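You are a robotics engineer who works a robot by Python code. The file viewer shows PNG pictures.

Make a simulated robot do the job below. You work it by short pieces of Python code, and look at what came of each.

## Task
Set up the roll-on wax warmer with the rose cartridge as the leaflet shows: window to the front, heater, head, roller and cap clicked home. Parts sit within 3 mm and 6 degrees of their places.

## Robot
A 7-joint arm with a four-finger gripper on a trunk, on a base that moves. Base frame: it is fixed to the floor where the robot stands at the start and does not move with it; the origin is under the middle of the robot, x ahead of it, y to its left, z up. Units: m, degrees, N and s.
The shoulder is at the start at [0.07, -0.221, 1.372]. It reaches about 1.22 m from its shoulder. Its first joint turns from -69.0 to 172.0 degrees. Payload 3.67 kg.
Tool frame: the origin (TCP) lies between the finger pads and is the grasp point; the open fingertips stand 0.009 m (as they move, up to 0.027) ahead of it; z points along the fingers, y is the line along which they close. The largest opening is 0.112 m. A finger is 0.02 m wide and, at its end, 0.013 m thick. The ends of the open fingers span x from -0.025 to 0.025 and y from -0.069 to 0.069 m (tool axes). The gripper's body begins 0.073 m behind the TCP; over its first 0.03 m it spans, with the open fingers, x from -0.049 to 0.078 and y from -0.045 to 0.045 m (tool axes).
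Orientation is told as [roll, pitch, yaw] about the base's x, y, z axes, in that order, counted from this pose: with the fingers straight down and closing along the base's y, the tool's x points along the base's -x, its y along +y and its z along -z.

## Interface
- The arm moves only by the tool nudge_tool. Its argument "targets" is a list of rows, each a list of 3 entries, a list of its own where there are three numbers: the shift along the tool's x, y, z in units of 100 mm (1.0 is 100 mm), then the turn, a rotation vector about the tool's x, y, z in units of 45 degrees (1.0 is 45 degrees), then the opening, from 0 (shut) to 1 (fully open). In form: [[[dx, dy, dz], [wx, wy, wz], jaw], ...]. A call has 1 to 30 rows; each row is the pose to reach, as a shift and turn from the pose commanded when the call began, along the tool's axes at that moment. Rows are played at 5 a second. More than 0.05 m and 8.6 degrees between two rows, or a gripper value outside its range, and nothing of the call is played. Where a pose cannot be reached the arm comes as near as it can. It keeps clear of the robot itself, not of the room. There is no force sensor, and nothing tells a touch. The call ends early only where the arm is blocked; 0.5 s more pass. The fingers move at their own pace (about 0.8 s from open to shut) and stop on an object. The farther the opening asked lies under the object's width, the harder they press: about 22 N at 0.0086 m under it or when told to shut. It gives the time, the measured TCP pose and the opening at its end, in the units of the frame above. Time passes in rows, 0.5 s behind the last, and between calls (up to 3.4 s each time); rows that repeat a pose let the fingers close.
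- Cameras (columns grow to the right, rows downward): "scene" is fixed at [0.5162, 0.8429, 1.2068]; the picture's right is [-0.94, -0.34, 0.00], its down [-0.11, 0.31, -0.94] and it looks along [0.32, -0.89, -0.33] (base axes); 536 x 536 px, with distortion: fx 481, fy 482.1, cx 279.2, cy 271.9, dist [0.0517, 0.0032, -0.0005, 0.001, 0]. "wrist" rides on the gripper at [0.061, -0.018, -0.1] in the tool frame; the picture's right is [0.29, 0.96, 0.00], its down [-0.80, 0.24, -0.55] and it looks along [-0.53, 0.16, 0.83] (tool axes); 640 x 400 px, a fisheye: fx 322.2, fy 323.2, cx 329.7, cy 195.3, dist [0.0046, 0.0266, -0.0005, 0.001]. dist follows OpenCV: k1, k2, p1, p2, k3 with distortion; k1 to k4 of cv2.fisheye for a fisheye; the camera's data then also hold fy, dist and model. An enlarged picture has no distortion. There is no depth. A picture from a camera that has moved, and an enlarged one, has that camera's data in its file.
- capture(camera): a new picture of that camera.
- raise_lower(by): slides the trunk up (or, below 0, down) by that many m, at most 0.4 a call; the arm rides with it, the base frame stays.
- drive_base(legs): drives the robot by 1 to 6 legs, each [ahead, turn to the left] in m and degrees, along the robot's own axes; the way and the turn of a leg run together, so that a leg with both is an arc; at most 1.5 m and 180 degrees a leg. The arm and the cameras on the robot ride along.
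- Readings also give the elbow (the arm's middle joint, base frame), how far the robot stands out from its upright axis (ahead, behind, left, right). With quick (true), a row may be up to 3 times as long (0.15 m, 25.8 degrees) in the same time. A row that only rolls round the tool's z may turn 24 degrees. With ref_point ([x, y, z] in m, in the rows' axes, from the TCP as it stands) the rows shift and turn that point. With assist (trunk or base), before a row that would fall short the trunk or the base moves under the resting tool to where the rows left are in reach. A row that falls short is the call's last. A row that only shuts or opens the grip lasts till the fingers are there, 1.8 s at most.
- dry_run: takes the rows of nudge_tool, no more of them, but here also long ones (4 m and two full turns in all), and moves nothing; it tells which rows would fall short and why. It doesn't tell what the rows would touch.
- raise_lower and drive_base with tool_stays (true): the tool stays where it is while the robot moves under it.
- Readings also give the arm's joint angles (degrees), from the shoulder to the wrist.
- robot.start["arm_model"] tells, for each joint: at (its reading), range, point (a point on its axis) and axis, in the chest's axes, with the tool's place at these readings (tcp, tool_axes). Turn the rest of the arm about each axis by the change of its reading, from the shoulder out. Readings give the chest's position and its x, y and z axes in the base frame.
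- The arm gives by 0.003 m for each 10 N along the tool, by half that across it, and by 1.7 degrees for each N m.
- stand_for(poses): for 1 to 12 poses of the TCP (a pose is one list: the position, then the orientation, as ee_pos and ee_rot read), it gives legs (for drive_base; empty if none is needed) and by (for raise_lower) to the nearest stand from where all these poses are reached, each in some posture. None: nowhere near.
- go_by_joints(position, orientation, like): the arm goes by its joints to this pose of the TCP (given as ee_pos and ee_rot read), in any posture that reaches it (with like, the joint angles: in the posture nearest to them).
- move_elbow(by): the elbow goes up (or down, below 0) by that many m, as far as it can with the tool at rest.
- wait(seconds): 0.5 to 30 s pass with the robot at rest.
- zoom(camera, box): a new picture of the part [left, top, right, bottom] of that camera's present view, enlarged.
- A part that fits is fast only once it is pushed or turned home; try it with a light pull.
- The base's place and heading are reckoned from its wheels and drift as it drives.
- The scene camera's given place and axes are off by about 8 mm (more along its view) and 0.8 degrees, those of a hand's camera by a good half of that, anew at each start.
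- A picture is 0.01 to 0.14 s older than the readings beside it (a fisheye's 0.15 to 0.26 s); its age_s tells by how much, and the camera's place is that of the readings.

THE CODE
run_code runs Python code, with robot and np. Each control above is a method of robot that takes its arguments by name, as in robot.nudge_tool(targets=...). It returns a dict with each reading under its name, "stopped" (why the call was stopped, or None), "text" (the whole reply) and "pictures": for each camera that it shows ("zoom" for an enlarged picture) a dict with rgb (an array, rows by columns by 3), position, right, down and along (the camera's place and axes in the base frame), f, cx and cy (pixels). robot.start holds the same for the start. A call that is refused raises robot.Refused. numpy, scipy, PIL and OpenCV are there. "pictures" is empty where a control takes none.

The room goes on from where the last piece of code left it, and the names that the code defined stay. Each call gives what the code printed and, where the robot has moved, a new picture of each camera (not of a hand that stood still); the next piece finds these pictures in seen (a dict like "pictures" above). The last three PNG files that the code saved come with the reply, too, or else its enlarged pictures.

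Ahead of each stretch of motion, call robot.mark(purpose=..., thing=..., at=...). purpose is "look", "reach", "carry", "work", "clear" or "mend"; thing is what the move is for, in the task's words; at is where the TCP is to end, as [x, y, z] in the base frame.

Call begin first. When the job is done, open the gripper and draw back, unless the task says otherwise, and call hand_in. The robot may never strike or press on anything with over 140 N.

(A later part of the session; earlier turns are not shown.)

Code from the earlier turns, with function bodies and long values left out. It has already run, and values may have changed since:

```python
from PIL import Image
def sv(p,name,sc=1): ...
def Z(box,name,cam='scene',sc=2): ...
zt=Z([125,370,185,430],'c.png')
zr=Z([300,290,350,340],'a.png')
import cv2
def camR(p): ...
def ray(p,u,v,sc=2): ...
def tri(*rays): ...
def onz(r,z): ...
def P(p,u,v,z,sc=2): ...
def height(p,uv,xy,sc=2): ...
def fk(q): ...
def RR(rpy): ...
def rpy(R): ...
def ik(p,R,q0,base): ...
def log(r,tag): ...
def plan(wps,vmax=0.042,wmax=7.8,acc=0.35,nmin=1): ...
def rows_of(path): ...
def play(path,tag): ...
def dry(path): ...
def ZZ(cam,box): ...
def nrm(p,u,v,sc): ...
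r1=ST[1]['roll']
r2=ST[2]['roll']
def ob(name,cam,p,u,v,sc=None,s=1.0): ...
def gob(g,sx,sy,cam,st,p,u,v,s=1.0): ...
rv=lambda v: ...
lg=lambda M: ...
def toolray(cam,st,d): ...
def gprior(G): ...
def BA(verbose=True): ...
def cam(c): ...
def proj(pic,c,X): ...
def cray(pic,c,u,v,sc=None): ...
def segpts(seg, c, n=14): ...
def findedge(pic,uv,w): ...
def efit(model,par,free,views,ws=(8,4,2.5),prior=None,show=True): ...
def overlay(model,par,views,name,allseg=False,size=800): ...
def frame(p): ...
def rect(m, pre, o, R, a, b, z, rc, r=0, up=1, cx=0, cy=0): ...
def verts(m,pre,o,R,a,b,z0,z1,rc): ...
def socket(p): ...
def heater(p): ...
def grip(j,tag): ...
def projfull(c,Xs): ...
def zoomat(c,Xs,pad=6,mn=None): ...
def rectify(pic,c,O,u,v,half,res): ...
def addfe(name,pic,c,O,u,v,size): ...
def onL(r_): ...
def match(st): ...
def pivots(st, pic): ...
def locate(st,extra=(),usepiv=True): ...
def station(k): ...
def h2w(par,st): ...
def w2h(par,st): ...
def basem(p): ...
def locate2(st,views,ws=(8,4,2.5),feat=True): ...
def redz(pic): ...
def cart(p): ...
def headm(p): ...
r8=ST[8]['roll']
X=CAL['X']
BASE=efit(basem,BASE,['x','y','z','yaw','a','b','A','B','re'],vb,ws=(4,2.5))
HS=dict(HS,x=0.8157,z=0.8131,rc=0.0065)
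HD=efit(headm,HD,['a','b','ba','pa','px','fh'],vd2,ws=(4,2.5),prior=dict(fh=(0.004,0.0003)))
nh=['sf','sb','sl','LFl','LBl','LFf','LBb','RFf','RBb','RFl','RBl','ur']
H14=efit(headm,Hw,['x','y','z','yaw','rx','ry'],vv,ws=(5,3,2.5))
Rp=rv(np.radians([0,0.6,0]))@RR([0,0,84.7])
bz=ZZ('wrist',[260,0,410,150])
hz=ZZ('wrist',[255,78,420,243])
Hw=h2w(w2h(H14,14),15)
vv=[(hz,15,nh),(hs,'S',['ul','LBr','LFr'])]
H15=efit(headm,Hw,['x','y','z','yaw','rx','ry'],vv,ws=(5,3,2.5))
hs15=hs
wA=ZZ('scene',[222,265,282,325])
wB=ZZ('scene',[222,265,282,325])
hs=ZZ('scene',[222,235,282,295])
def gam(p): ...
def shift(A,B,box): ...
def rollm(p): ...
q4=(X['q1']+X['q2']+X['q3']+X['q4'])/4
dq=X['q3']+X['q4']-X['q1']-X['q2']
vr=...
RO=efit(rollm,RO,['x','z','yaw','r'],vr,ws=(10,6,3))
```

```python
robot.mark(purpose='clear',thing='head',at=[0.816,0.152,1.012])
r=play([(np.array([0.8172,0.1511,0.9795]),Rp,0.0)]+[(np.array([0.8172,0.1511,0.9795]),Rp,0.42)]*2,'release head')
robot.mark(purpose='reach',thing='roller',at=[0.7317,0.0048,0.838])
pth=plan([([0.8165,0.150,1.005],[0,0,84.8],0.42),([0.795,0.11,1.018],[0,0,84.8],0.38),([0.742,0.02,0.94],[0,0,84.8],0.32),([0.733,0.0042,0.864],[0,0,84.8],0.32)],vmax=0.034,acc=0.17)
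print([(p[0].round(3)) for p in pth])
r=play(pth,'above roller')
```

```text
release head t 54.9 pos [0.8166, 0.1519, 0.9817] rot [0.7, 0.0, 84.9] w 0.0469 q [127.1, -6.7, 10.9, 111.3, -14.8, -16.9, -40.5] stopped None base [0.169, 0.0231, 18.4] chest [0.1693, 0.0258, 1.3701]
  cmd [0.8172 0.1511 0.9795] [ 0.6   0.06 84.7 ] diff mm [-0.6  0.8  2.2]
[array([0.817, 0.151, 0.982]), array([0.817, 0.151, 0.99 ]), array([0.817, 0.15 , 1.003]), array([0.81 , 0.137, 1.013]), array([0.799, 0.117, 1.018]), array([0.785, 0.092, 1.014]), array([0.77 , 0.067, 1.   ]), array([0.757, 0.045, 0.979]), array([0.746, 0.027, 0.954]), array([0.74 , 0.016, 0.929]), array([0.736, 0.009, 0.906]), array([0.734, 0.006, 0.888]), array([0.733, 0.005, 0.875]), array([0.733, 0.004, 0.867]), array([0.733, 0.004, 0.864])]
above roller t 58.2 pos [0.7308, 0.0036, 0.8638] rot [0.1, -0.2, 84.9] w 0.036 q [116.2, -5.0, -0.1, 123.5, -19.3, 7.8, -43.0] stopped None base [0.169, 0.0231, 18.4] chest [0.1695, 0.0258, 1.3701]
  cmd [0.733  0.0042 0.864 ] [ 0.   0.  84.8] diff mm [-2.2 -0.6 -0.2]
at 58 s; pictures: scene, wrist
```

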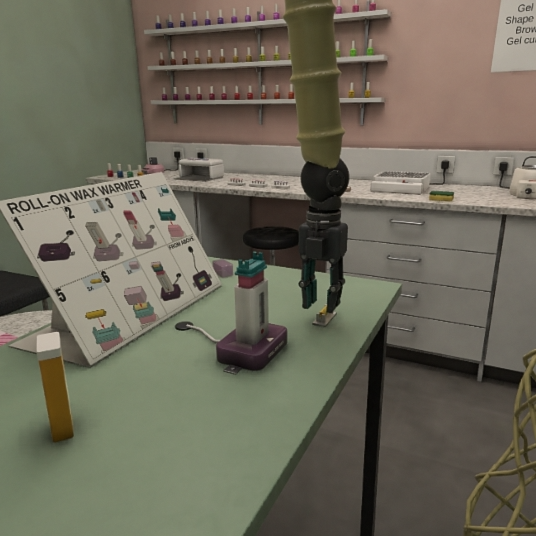

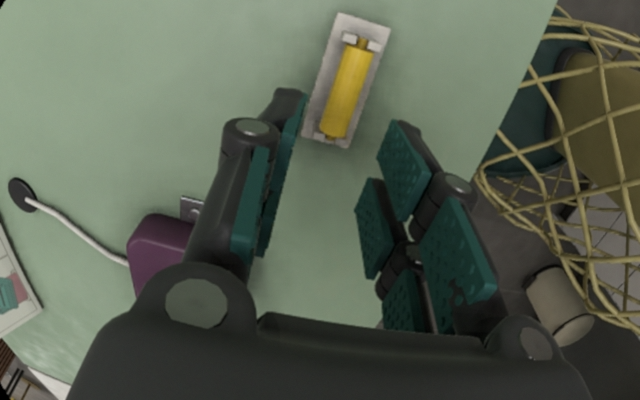

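```python
station(16);locate(16)
rz=ZZ('wrist',[275,8,420,153])
STD=dict(HD,x=q4[0],y=q4[1],z=0.7992,yaw=-5.15,ph=0.0213,h=0.004)
np_=['LFl','LBl','LFf','LBb','RFf','RBb','RFl','RBl']
locate2(16,[(rz,headm(STD),np_),(rz,rollm(RO),['cf','cb'])],ws=(8,4,2.5))
overlay(headm,STD,[(rz,16,np_)],'a.png',False,1000)
print(w2h(RO,16))
hs=ZZ('scene',[222,235,282,295]);hs16=hs
vv=[(hs,'S',['ul','uf','RBr','RFr','RBvbl','RFvfr','LBvbl','sf','sb'])]
H16=efit(headm,dict(H15,rx=0,ry=0),['x','z','yaw'],vv,ws=(5,3,2.5))
overlay(headm,H16,vv,'b.png',True,1000)
o,R=frame(HD)
for uv in [(430,681),(657,333)]:
    c_,d=cray(zt,'S',*uv);yy=0.0267 if uv[0]<500 else -0.0229
    Y=c_+d*np.dot(o+R@[0,yy,0]-c_,R[:,1])/np.dot(d,R[:,1]);print('slot floor',R.T@(Y-o))
```

```text
st 16 [0.7314 0.0051 0.8652] [-0.14 -0.34 84.83] vs cmd mm [-1.63  0.95  1.22] deg [ 0.33 -0.17  0.03] sd [0.32 0.68 0.32]
   [('L5c', 0.4), ('L5e', 0.4), ('piv', 0.6), ('piv', 0.4)]
st 16 [0.7308 0.0047 0.8646] [ 0.1  -0.53 84.84] vs cmd mm [-2.16  0.46  0.63] deg [0.54 0.05 0.04] sd [0.09 0.13 0.24]
   ([2.0, 1.7, 2.2, 1.5], [('LFl', 0.15, 0.01), ('LBl', 0.15, 0.0), ('LFf', -0.08, 0.03), ('LBb', -0.13, 0.12), ('RBb', 0.13, 0.05), ('RFl', -0.17, 0.04), ('RBl', -0.06, 0.09), ('cf', -0.06, 0.03), ('cb', 0.03, 0.01)])
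{'x': np.float64(0.0009904853060212944), 'y': np.float64(-0.02502572169070263), 'z': np.float64(-0.04771265105372483), 'yaw': np.float64(0.03766565724149688), 'r': np.float64(0.006990816865461771), 'L': 0.043, 'pr': 0.0018, 'PL': 0.053, 'rx': np.float64(-0.5318973564579599), 'ry': np.float64(-0.10273323685932831)}
{'x': 0.8153, 'y': 0.1527, 'z': 0.9488, 'yaw': -4.9881, 'a': 0.0339, 'b': 0.0596, 'fh': 0.0037, 'ba': 0.0282, 'bb': 0.053, 'h': 0.0125, 'sa': 0.003, 'sb': 0.0379, 'pa': 0.0063, 'pb': 0.0038, 'px': 0.0057, 'py': 0.0248, 'ph': 0.0254, 'rx': 0.0, 'ry': 0.0}
  [('S', 'ul', -0.0, 0.05), ('S', 'uf', 0.11, 0.05), ('S', 'RBr', -0.14, 0.04), ('S', 'RFr', -0.14, 0.04), ('S', 'RBvbl', 0.06, 0.05), ('S', 'RFvfr', 0.01, 0.09), ('S', 'LBvbl', 0.06, 0.04), ('S', 'sf', 0.22, 0.16), ('S', 'sb', 0.13, 0.06)]
slot floor [-0.0002  0.0267  0.0193]
slot floor [-0.0002 -0.0229  0.0188]
at 58 s; pictures: a.png, b.png
```

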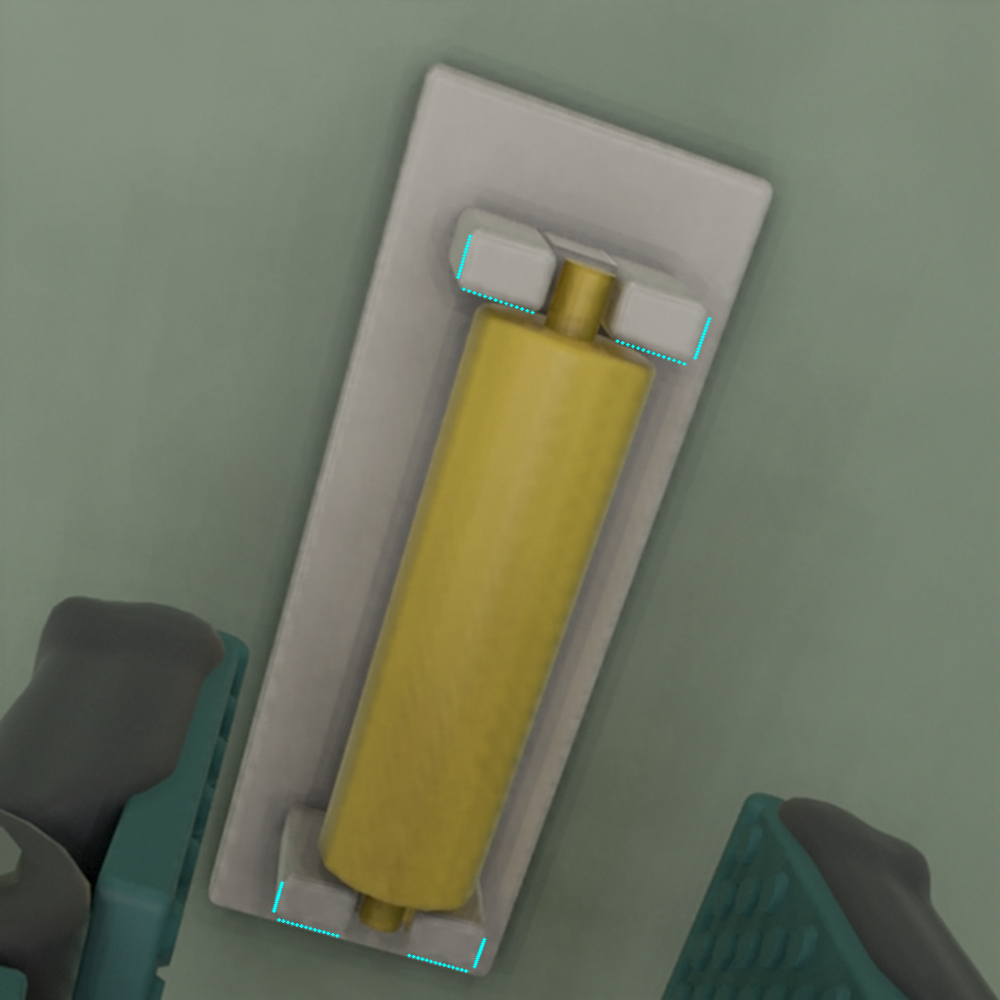

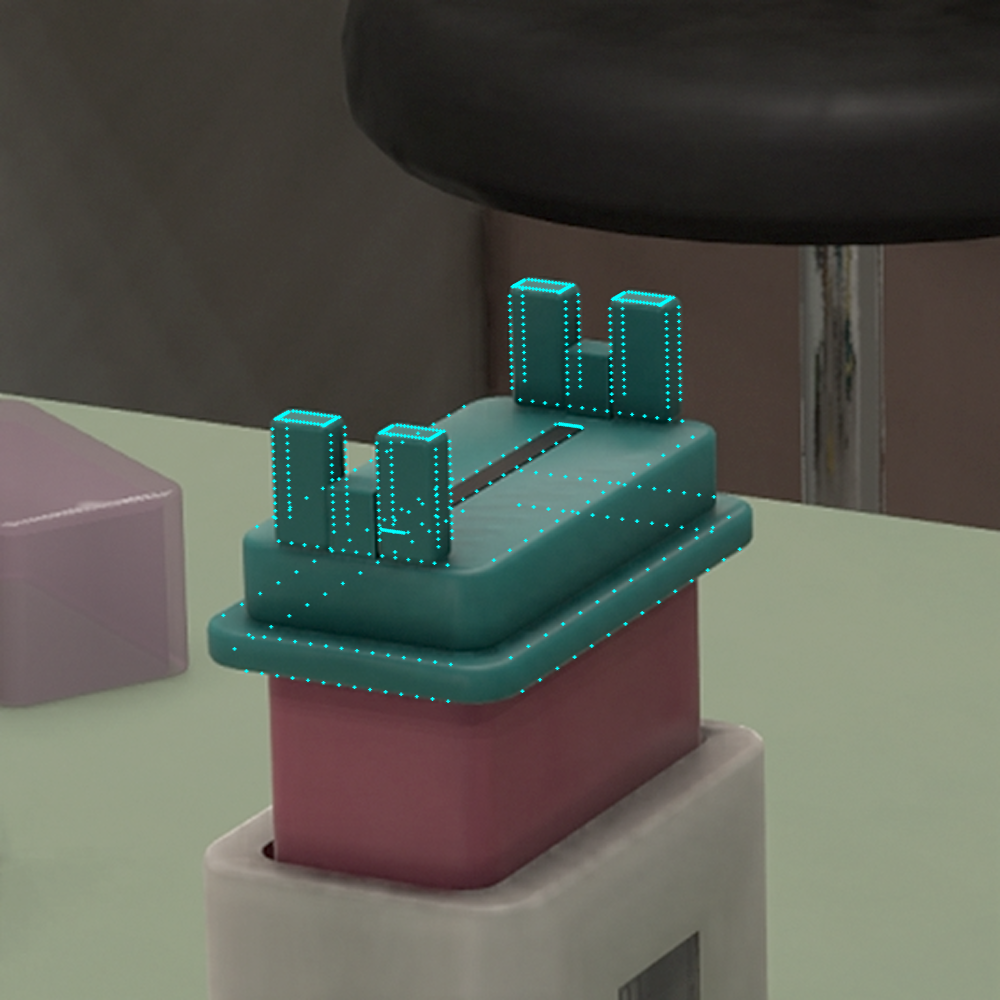

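```python
def both(p):
    m=headm(p);o,R=frame(p);q=o+R@[p['ox'],p['oy'],0.0175];m.update(rollm(dict(RO,x=q[0],y=q[1],z=q[2],yaw=p['yaw'],rx=p['rx'],ry=p['ry'])));return m
SH=dict(w2h(STD,16),ox=-0.0002,oy=0)
nb_=['LFl','LBl','LFf','LBb','RFf','RBb','RFl','RBl','RFr','RBr','cf','cb','eR0','eR11','eR1','eL0','eL1','eL11']
SH=efit(both,SH,['x','y','z','yaw','rx','ry','ox','oy'],[(rz,0,nb_)],ws=(5,3,2.5),prior=dict(rx=(0,0.15),ry=(0,0.15)))
overlay(both,SH,[(rz,0,nb_)],'a.png',False,1000)
```

```text
{'x': 0.0014, 'y': -0.0246, 'z': -0.0655, 'yaw': -0.1124, 'a': 0.0339, 'b': 0.0596, 'fh': 0.0037, 'ba': 0.0282, 'bb': 0.053, 'h': 0.004, 'sa': 0.003, 'sb': 0.0379, 'pa': 0.0063, 'pb': 0.0038, 'px': 0.0057, 'py': 0.0248, 'ph': 0.0213, 'rx': 0.9606, 'ry': -0.0771, 'ox': -0.0004, 'oy': -0.0004}
  [('0', 'LFl', -0.03, 0.02), ('0', 'LBl', -0.0, 0.01), ('0', 'LFf', -0.01, 0.03), ('0', 'LBb', -0.08, 0.15), ('0', 'RFf', -0.05, 0.03), ('0', 'RBb', 0.22, 0.11), ('0', 'RFl', -0.12, 0.04), ('0', 'RBl', 0.02, 0.09), ('0', 'RFr', 0.06, 0.05), ('0', 'RBr', 0.11, 0.09), ('0', 'cf', -0.04, 0.01), ('0', 'cb', 0.05, 0.01), ('0', 'eR0', 0.05, 0.04), ('0', 'eR11', -0.06, 0.04), ('0', 'eR1', -0.01, 0.02), ('0', 'eL0', 0.07, 0.06), ('0', 'eL1', 0.04, 0.04), ('0', 'eL11', 0.0, 0.05)]
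at 58 s; pictures: a.png
```

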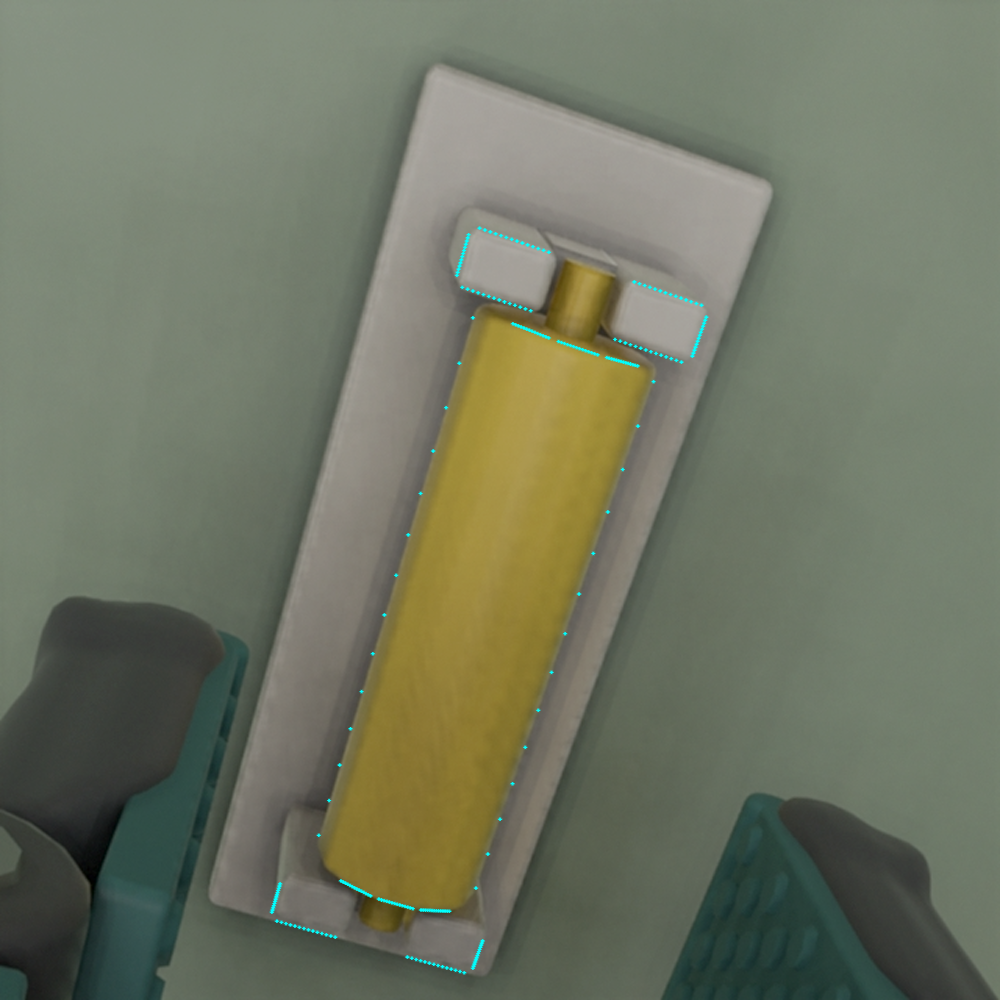

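```python
robot.mark(purpose='reach',thing='roller',at=[0.7317,0.0048,0.838])
pth=plan([([0.7340,0.0041,0.8370],[0,0,84.8],0.28)],vmax=0.011,acc=0.3)
pth+=[(pth[-1][0],pth[-1][1],0.0)]*3
r=play(pth,'grip roller')
```

```text
grip roller t 60.6 pos [0.7315, 0.0042, 0.8386] rot [0.2, 0.0, 84.8] w 0.0137 q [113.1, -5.7, -0.6, 121.3, -19.1, 8.7, -42.7] stopped None base [0.169, 0.0231, 18.4] chest [0.1693, 0.0258, 1.3701]
  cmd [0.734  0.0041 0.837 ] [ 0.   0.  84.8] diff mm [-2.5  0.1  1.6]
at 61 s; pictures: scene, wrist
```

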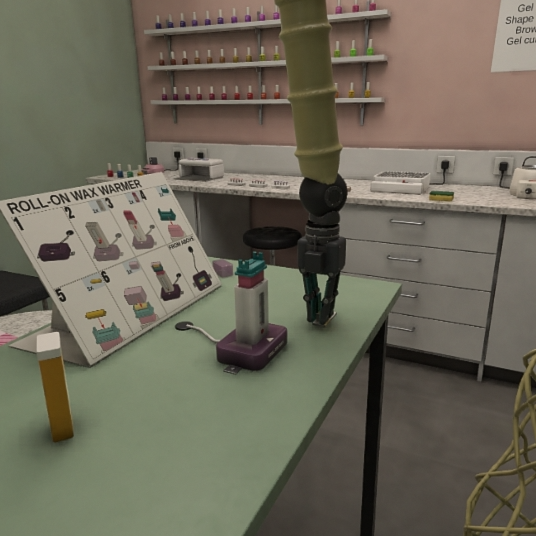

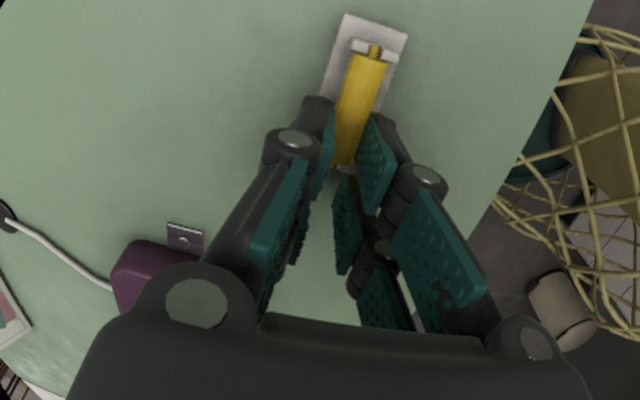

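```python
station(17)
rz=ZZ('wrist',[268,25,438,195]);Z([295,280,350,335],'b.png')
RH_=dict(RO,x=0,y=-0.0252,z=-0.021,yaw=0,rx=0,ry=0)
nr=[('cf',0,0.5),('cb',0,0.6),'eR0','eR11','eR1','eL0']
R17=efit(rollm,RH_,['x','y','z','yaw','rx'],[(rz,0,nr)],ws=(8,4,2.5),prior=dict(rx=(0,0.5),z=(-0.021,0.0005)))
overlay(rollm,R17,[(rz,0,nr)],'a.png',False,1000)
```

```text
{'x': -0.0001, 'y': -0.0252, 'z': -0.0211, 'yaw': -0.0965, 'r': 0.007, 'L': 0.043, 'pr': 0.0018, 'PL': 0.053, 'rx': 2.2252, 'ry': 0.0}
  [('0', 'cf', -0.03, 0.03), ('0', 'cb', 0.02, 0.02), ('0', 'eR0', -0.0, 0.03), ('0', 'eR11', 0.03, 0.08), ('0', 'eR1', -0.02, 0.02), ('0', 'eL0', 0.03, 0.07)]
at 61 s; pictures: b.png, a.png
```

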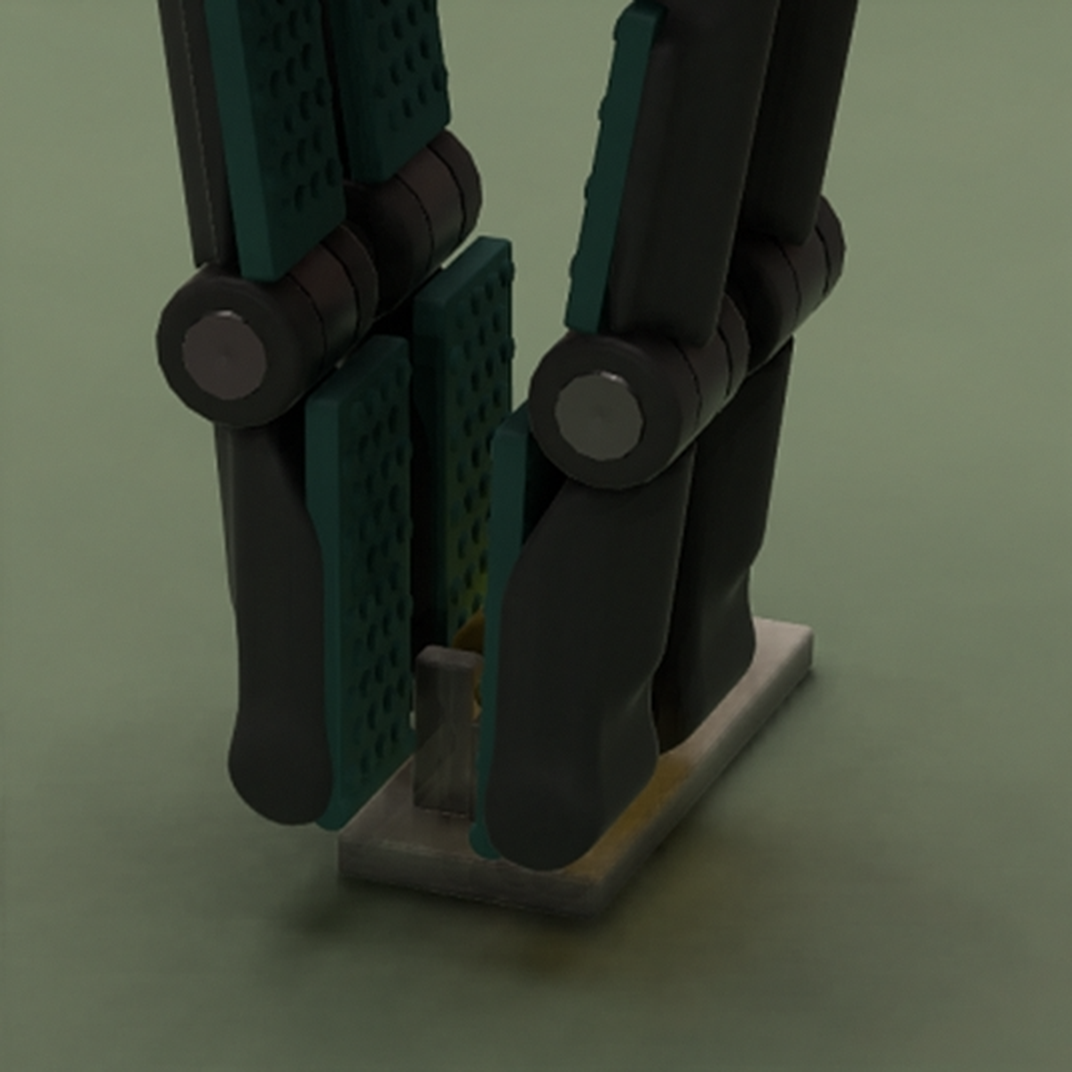

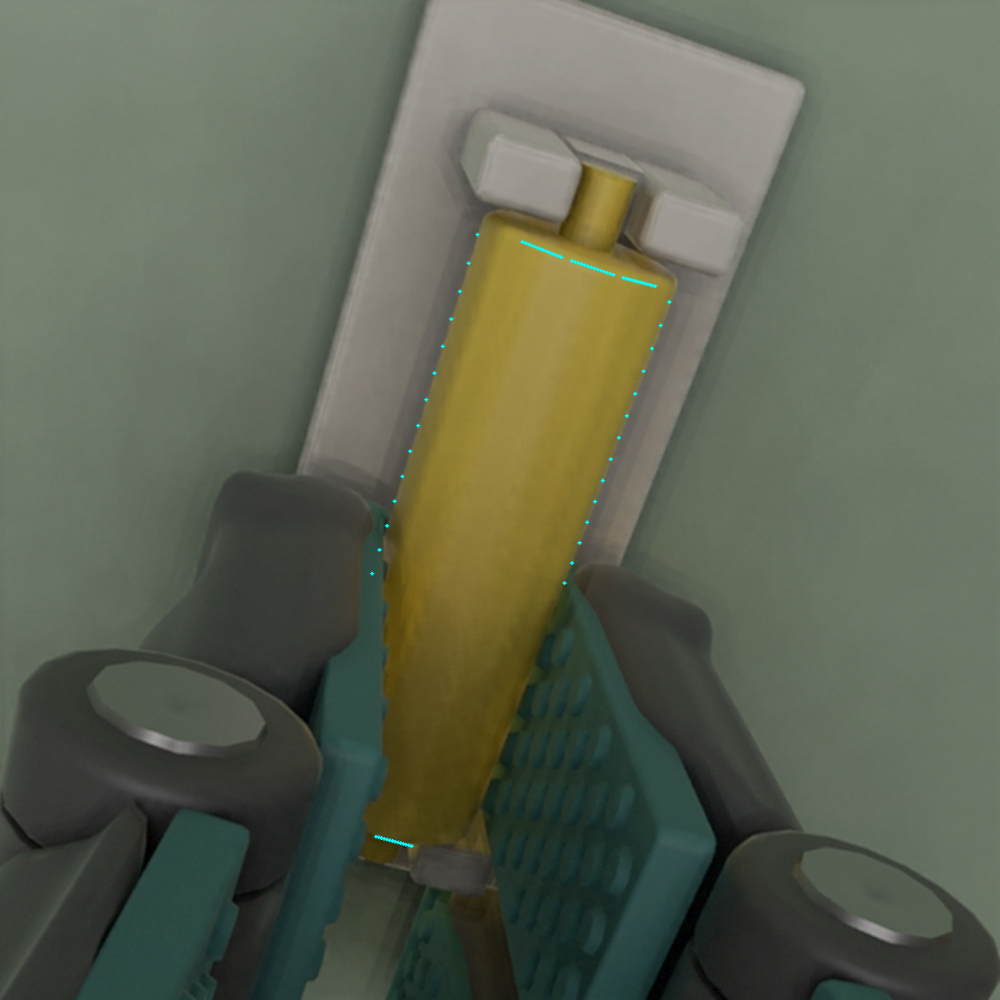

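```python
robot.mark(purpose='carry',thing='roller',at=[0.8175,0.1778,1.0])
pth=plan([([0.7340,0.0041,0.862],[0,0,84.8],None),([0.748,0.032,0.965],[0,0,84.8],None),([0.79,0.118,1.026],[0,0,84.85],None),([0.8178,0.1745,1.018],[0,0,84.9],None),([0.8190,0.1769,1.0],[0,0,84.9],None)],vmax=0.03,acc=0.12)
print([(p[0].round(3)) for p in pth])
r=play(pth,'roller over head')
```

```text
[array([0.734, 0.004, 0.839]), array([0.734, 0.004, 0.844]), array([0.734, 0.004, 0.852]), array([0.734, 0.004, 0.864]), array([0.735, 0.005, 0.88 ]), array([0.736, 0.008, 0.898]), array([0.739, 0.013, 0.919]), array([0.743, 0.022, 0.943]), array([0.749, 0.034, 0.968]), array([0.757, 0.051, 0.99 ]), array([0.768, 0.072, 1.008]), array([0.779, 0.095, 1.021]), array([0.79 , 0.117, 1.026]), array([0.799, 0.137, 1.025]), array([0.807, 0.154, 1.024]), array([0.814, 0.167, 1.021]), array([0.818, 0.175, 1.015]), array([0.819, 0.177, 1.007]), array([0.819, 0.177, 1.002]), array([0.819, 0.177, 1.   ])]
roller over head t 65.1 pos [0.8162, 0.1781, 1.0019] rot [0.2, 0.0, 84.8] w 0.0137 q [129.0, -8.4, 12.3, 110.2, -13.5, -19.0, -39.5] stopped None base [0.169, 0.0231, 18.4] chest [0.1693, 0.0258, 1.3703]
  cmd [0.819  0.1769 1.    ] [ 0.   0.  84.9] diff mm [-2.8  1.2  1.9]
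at 65 s; pictures: scene, wrist
```

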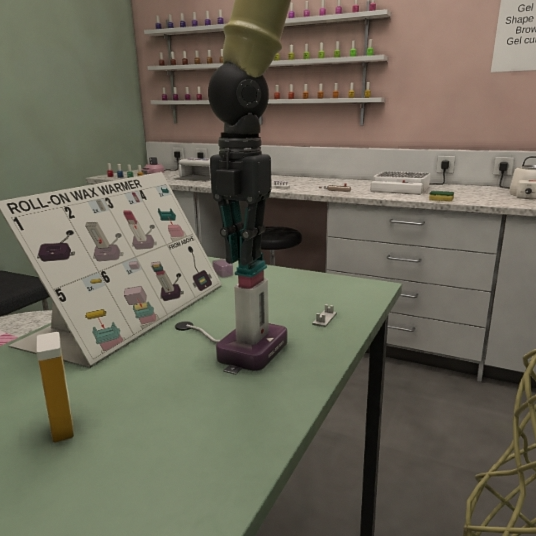

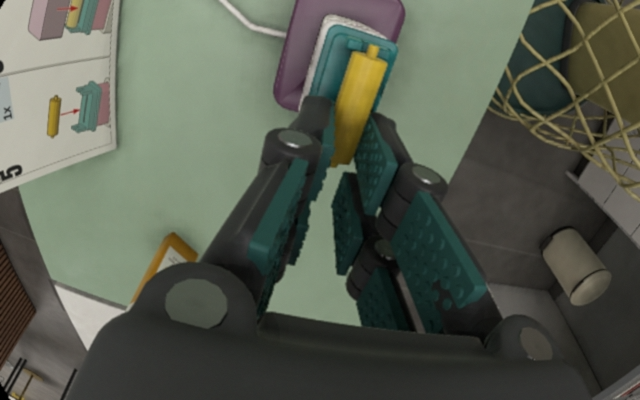

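```python
station(18);locate(18)
rz17=rz
rz=ZZ('wrist',[268,25,438,195]);rf=ZZ('wrist',[310,10,410,110]);bz=ZZ('wrist',[265,0,415,150]);hs=Z([215,228,275,288],'b.png')
locate2(18,[(bz,basem(BASE),[('ub',0.3,0.9)]),(rf,heater(HS),[('tb',0,0.7),'tr'])],ws=(6,4,2.5))
print('roller shift in hand px',shift(rz17,rz,(365,110,400,190)))
vv=[(rf,18,['Fb','Fr','RBb','RFf','RFr','RBr']),(hs,'S',['ul','uf'])]
overlay(headm,H16,vv,'a.png',True,900)
sv(rz,'c.png',1.6)
```

```text
st 18 [0.817  0.1779 1.0019] [ 0.04 -0.02 84.72] vs cmd mm [-1.98  1.04  1.91] deg [ 0.03  0.04 -0.18] sd [0.27 0.42 0.2 ]
   [('Larr', 0.8), ('L56', 0.1), ('L5a', 0.2), ('L5b', 0.1), ('L5c', 1.6), ('L5d', 0.2), ('L5e', 0.1), ('piv', 0.6), ('piv', 0.5)]
st 18 [0.8171 0.1783 1.0018] [-0.07  0.04 84.73] vs cmd mm [-1.95  1.36  1.82] deg [-0.05 -0.07 -0.17] sd [0.11 0.14 0.2 ]
   ([1.2, 0.9, 0.7, 0.7, 0.8, 0.8, 0.6, 0.2, 1.4], [('ub', 0.18, 0.04), ('tb', -0.07, 0.04), ('tr', -0.05, 0.11)])
roller shift in hand px (np.int64(0), np.int64(0), 0.72)
at 65 s; pictures: b.png, a.png, c.png
```

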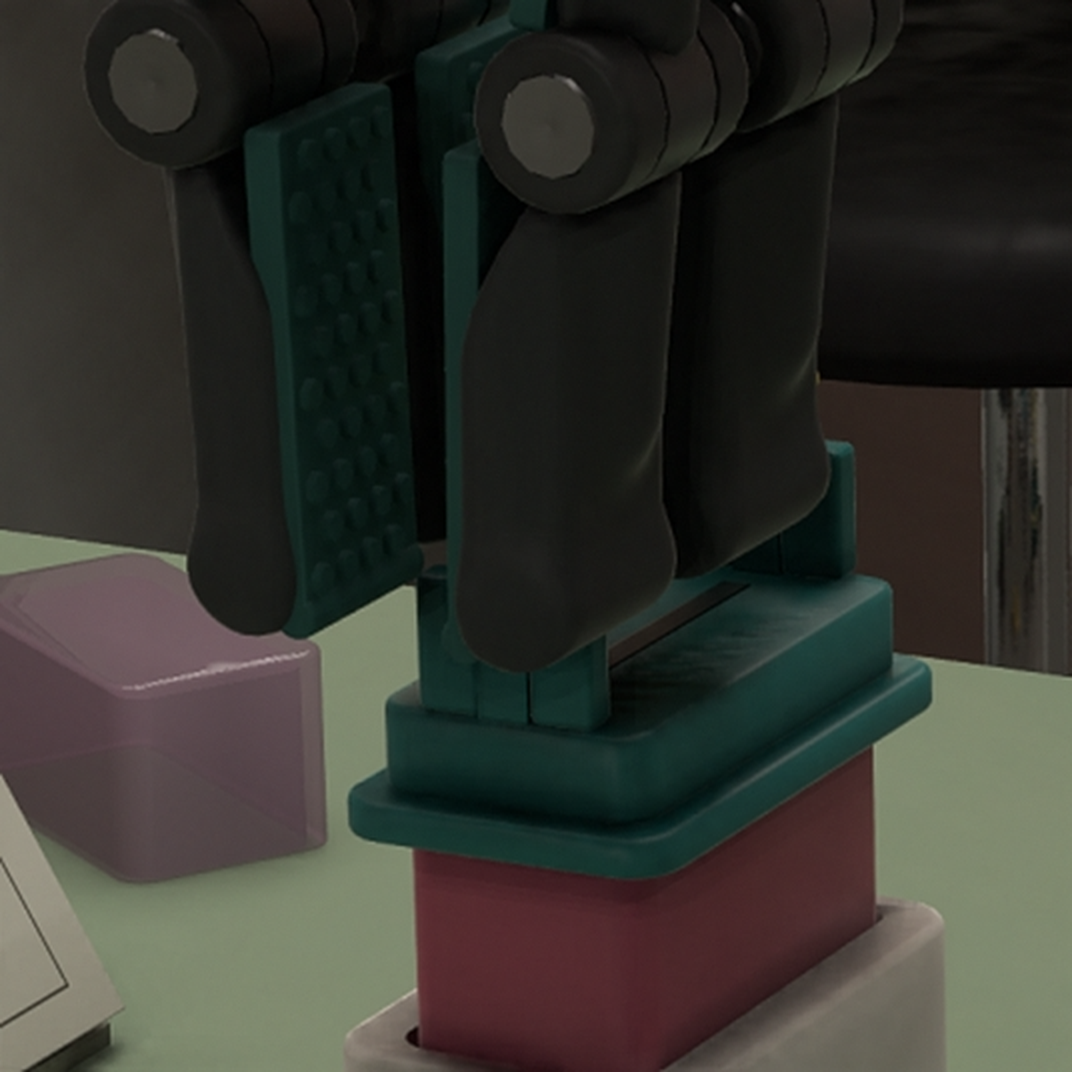

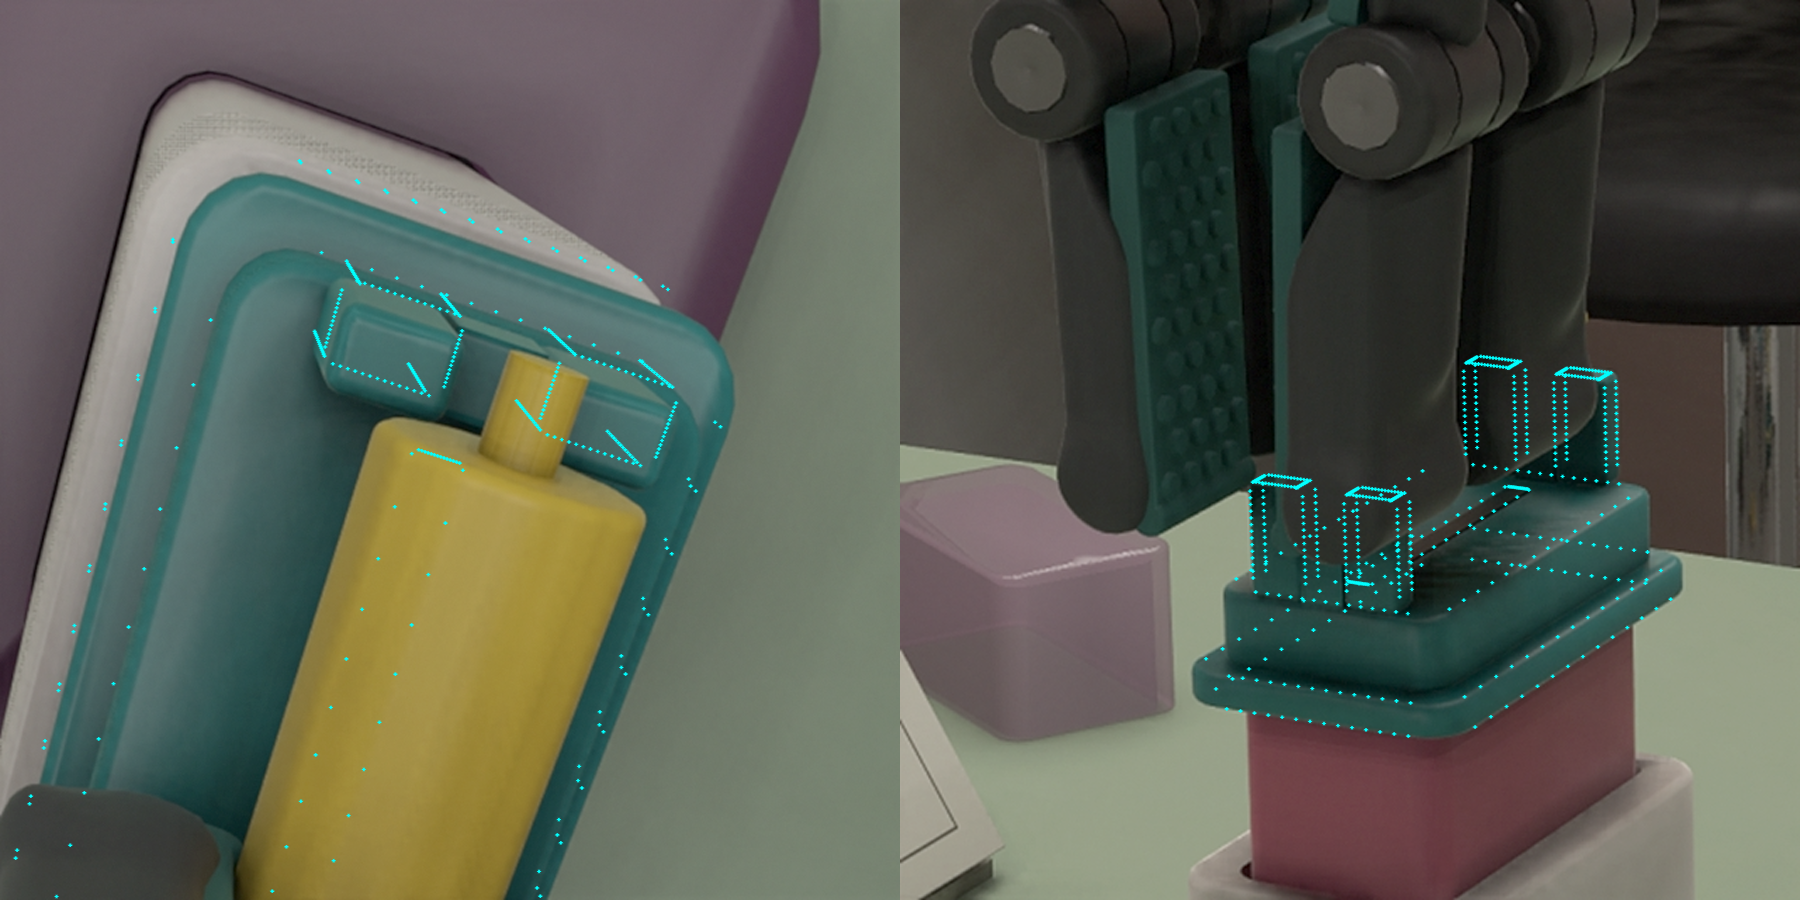

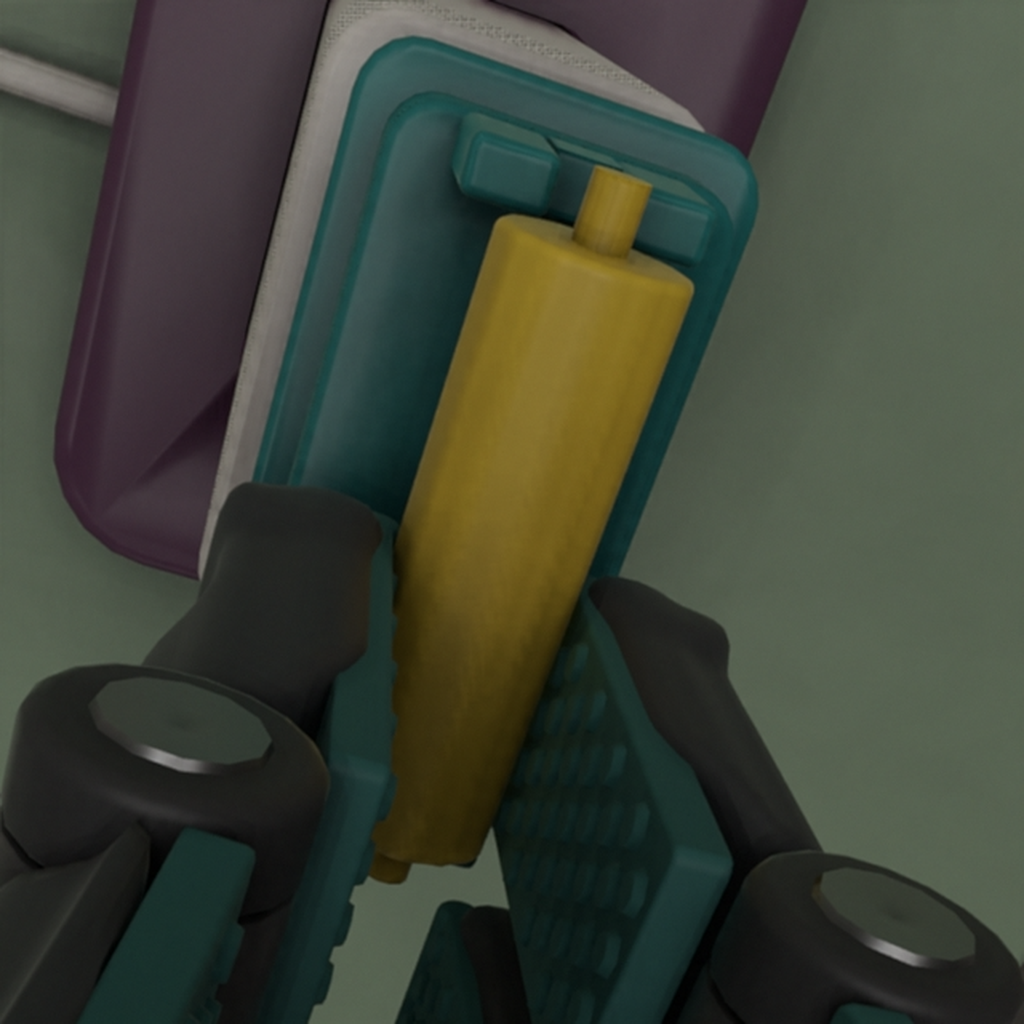

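```python
vv=[(rf,18,['Fb','Fr','RBl','RBb','RFf',('Ff',0,0.6)]),(hs,'S',['ul','uf','RFvfr'])]
H18=efit(headm,dict(H16,y=0.1539,x=0.8150,z=0.9493),['x','y','z','yaw'],vv,ws=(8,5,3,2.5))
overlay(headm,H18,vv,'a.png',True,900)
Hh=w2h(H18,18);print({k:round(float(Hh[k]),4) for k in('x','y','z','yaw','rx','ry')})
nr=[('cf',0,0.5),('cb',0,0.5),'prf','prb','eL0','eL11','eR3','eR9']
R18=efit(rollm,dict(R17,rx=0),['x','y','z','yaw','pr'],[(rz,0,nr[:6])],ws=(5,3,2.5),prior=dict(z=(-0.021,0.0003)))
overlay(rollm,R18,[(rz,0,[])],'b.png',True,1000)
for uv in [(622,178),(390,876)]:
    print('pin end',onz(cray(rz,0,*uv),-0.021+0.0009))
for uv in [(602,266),(430,862)]:
    print('roller end top',onz(cray(rz,0,*uv),-0.021+0.007))
```

```text
{'x': 0.815, 'y': 0.1536, 'z': 0.949, 'yaw': -4.8833, 'a': 0.0339, 'b': 0.0596, 'fh': 0.0037, 'ba': 0.0282, 'bb': 0.053, 'h': 0.0125, 'sa': 0.003, 'sb': 0.0379, 'pa': 0.0063, 'pb': 0.0038, 'px': 0.0057, 'py': 0.0248, 'ph': 0.0254, 'rx': 0.0, 'ry': 0.0}
  [('18', 'Fb', -0.11, 0.04), ('18', 'Fr', -0.0, 0.02), ('18', 'RBl', 0.05, 0.02), ('18', 'RBb', -0.09, 0.01), ('18', 'RFf', 0.03, 0.02), ('18', 'Ff', 0.02, 0.02), ('S', 'ul', -0.02, 0.04), ('S', 'uf', 0.05, 0.06), ('S', 'RFvfr', -0.19, 0.11)]
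{'x': 0.0001, 'y': -0.0247, 'z': -0.0528, 'yaw': 0.3841, 'rx': 0.0413, 'ry': 0.0705}
{'x': -0.0001, 'y': -0.0253, 'z': -0.0209, 'yaw': -0.0673, 'r': 0.007, 'L': 0.043, 'pr': 0.002, 'PL': 0.053, 'rx': 0.0, 'ry': 0.0}
  [('0', 'cf', 0.0, 0.02), ('0', 'cb', -0.03, 0.03), ('0', 'prf', 0.0, 0.02), ('0', 'prb', -0.0, 0.04), ('0', 'eL0', 0.03, 0.05), ('0', 'eL11', -0.0, 0.05)]
pin end [ 0.0001 -0.052  -0.0201]
pin end [-0.0007  0.0009 -0.0201]
roller end top [ 0.0005 -0.0475 -0.014 ]
roller end top [-0.0022 -0.0043 -0.014 ]
at 65 s; pictures: a.png, b.png
```

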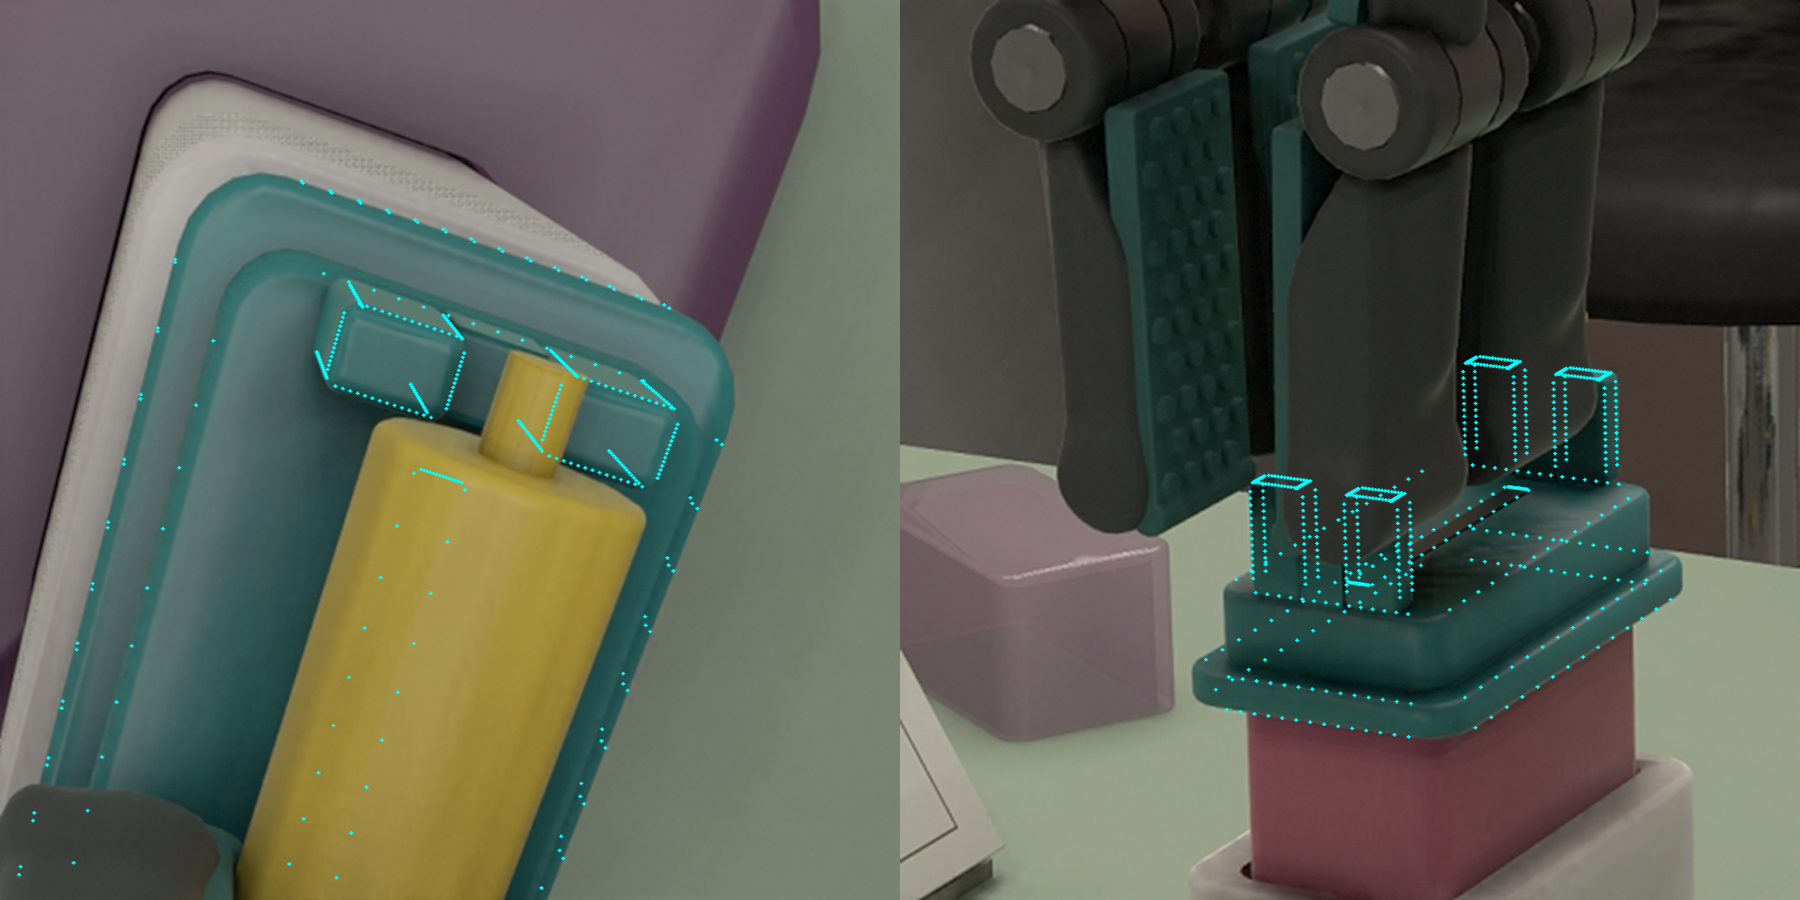

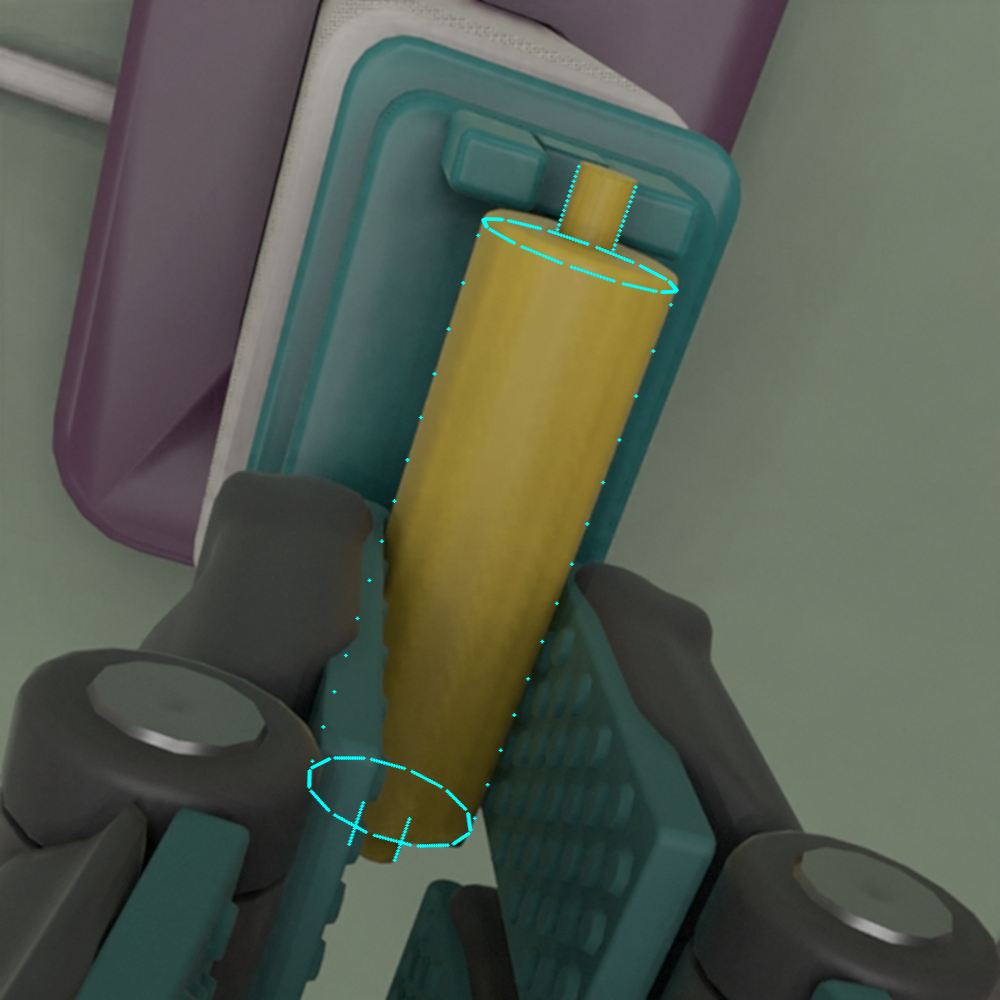

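```python
robot.mark(purpose='work',thing='roller',at=[0.8172,0.179,0.991])
pth=plan([([0.8191,0.1776,0.998],[0,0,85.2],None),([0.8191,0.1776,0.985],[0,0,85.2],None)],vmax=0.0028,acc=0.6)
pth.append(pth[-1])
r=play(pth,'press roller')
```

```text
press roller t 66.9 pos [0.8171, 0.178, 0.9918] rot [0.1, 0.2, 85.3] w 0.0137 q [127.8, -8.8, 12.1, 109.5, -13.8, -18.6, -39.6] stopped None base [0.169, 0.0231, 18.4] chest [0.1687, 0.0258, 1.3711]
  cmd [0.8191 0.1776 0.985 ] [ 0.   0.  85.2] diff mm [-2.   0.4  6.8]
at 67 s; pictures: scene, wrist
```

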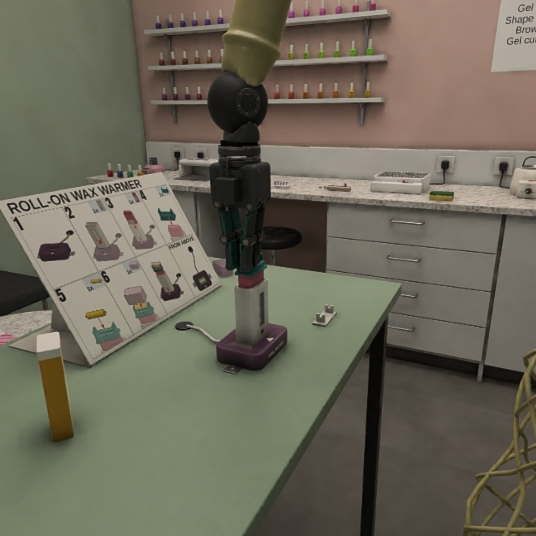

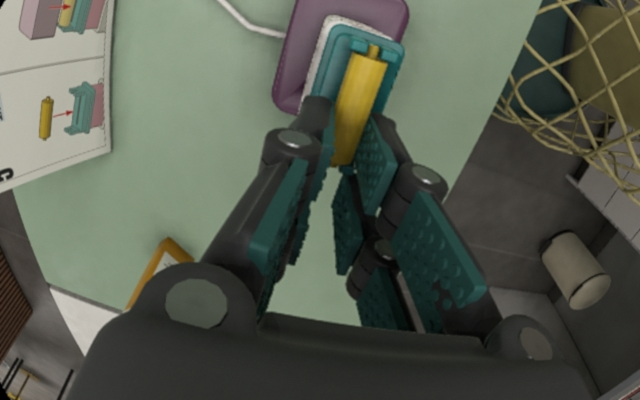

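```python
station(19);locate(19)
rz18=rz
rz=Z([268,25,438,195],'c.png','wrist',1.6);hs=Z([215,228,275,288],'b.png');hs19=hs
R19=efit(rollm,R18,['x','y','z','yaw'],[(rz,0,nr[:6])],ws=(5,3,2.5))
Rw=h2w(R19,19);print({k:round(float(Rw[k]),4) for k in('x','y','z','yaw')})
print('shift in hand',shift(rz18,rz,(372,108,398,190)))
Hh=efit(headm,w2h(H18,19),['x','y','z','yaw'],[(rz,0,['Fb','Fr','RBl','RBb','RFf',('Ff',0,0.5)])],ws=(5,3,2.5))
```

```text
st 19 [0.8176 0.1789 0.9908] [ 0.03  0.16 85.21] vs cmd mm [-1.48  1.3   5.82] deg [-0.16  0.04  0.01] sd [0.29 0.45 0.21]
   [('L56', 0.3), ('L5a', 0.1), ('L5b', 0.2), ('L5c', 2.7), ('L5d', 0.6), ('L5e', 0.3), ('piv', 0.7), ('piv', 0.6)]
{'x': -0.0001, 'y': -0.0252, 'z': -0.021, 'yaw': -0.3089, 'r': 0.007, 'L': 0.043, 'pr': 0.002, 'PL': 0.053, 'rx': 0.0, 'ry': 0.0}
  [('0', 'cf', -0.0, 0.04), ('0', 'cb', -0.03, 0.05), ('0', 'prf', 0.05, 0.01), ('0', 'prb', -0.1, 0.02), ('0', 'eL0', 0.01, 0.04), ('0', 'eL11', -0.0, 0.04)]
{'x': 0.8154, 'y': 0.1537, 'z': 0.9699, 'yaw': -5.1015}
shift in hand (np.int64(2), np.int64(0), 0.88)
{'x': -0.0001, 'y': -0.0257, 'z': -0.0411, 'yaw': 0.1275, 'a': 0.0339, 'b': 0.0596, 'fh': 0.0037, 'ba': 0.0282, 'bb': 0.053, 'h': 0.0125, 'sa': 0.003, 'sb': 0.0379, 'pa': 0.0063, 'pb': 0.0038, 'px': 0.0057, 'py': 0.0248, 'ph': 0.0254, 'rx': 0.1625, 'ry': -0.0248}
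  [('0', 'Fb', 0.01, 0.07), ('0', 'Fr', -0.08, 0.05), ('0', 'RBl', 0.07, 0.04), ('0', 'RBb', 0.02, 0.05), ('0', 'RFf', -0.03, 0.04), ('0', 'Ff', 0.0, 0.03)]
at 67 s; pictures: c.png, b.png
```

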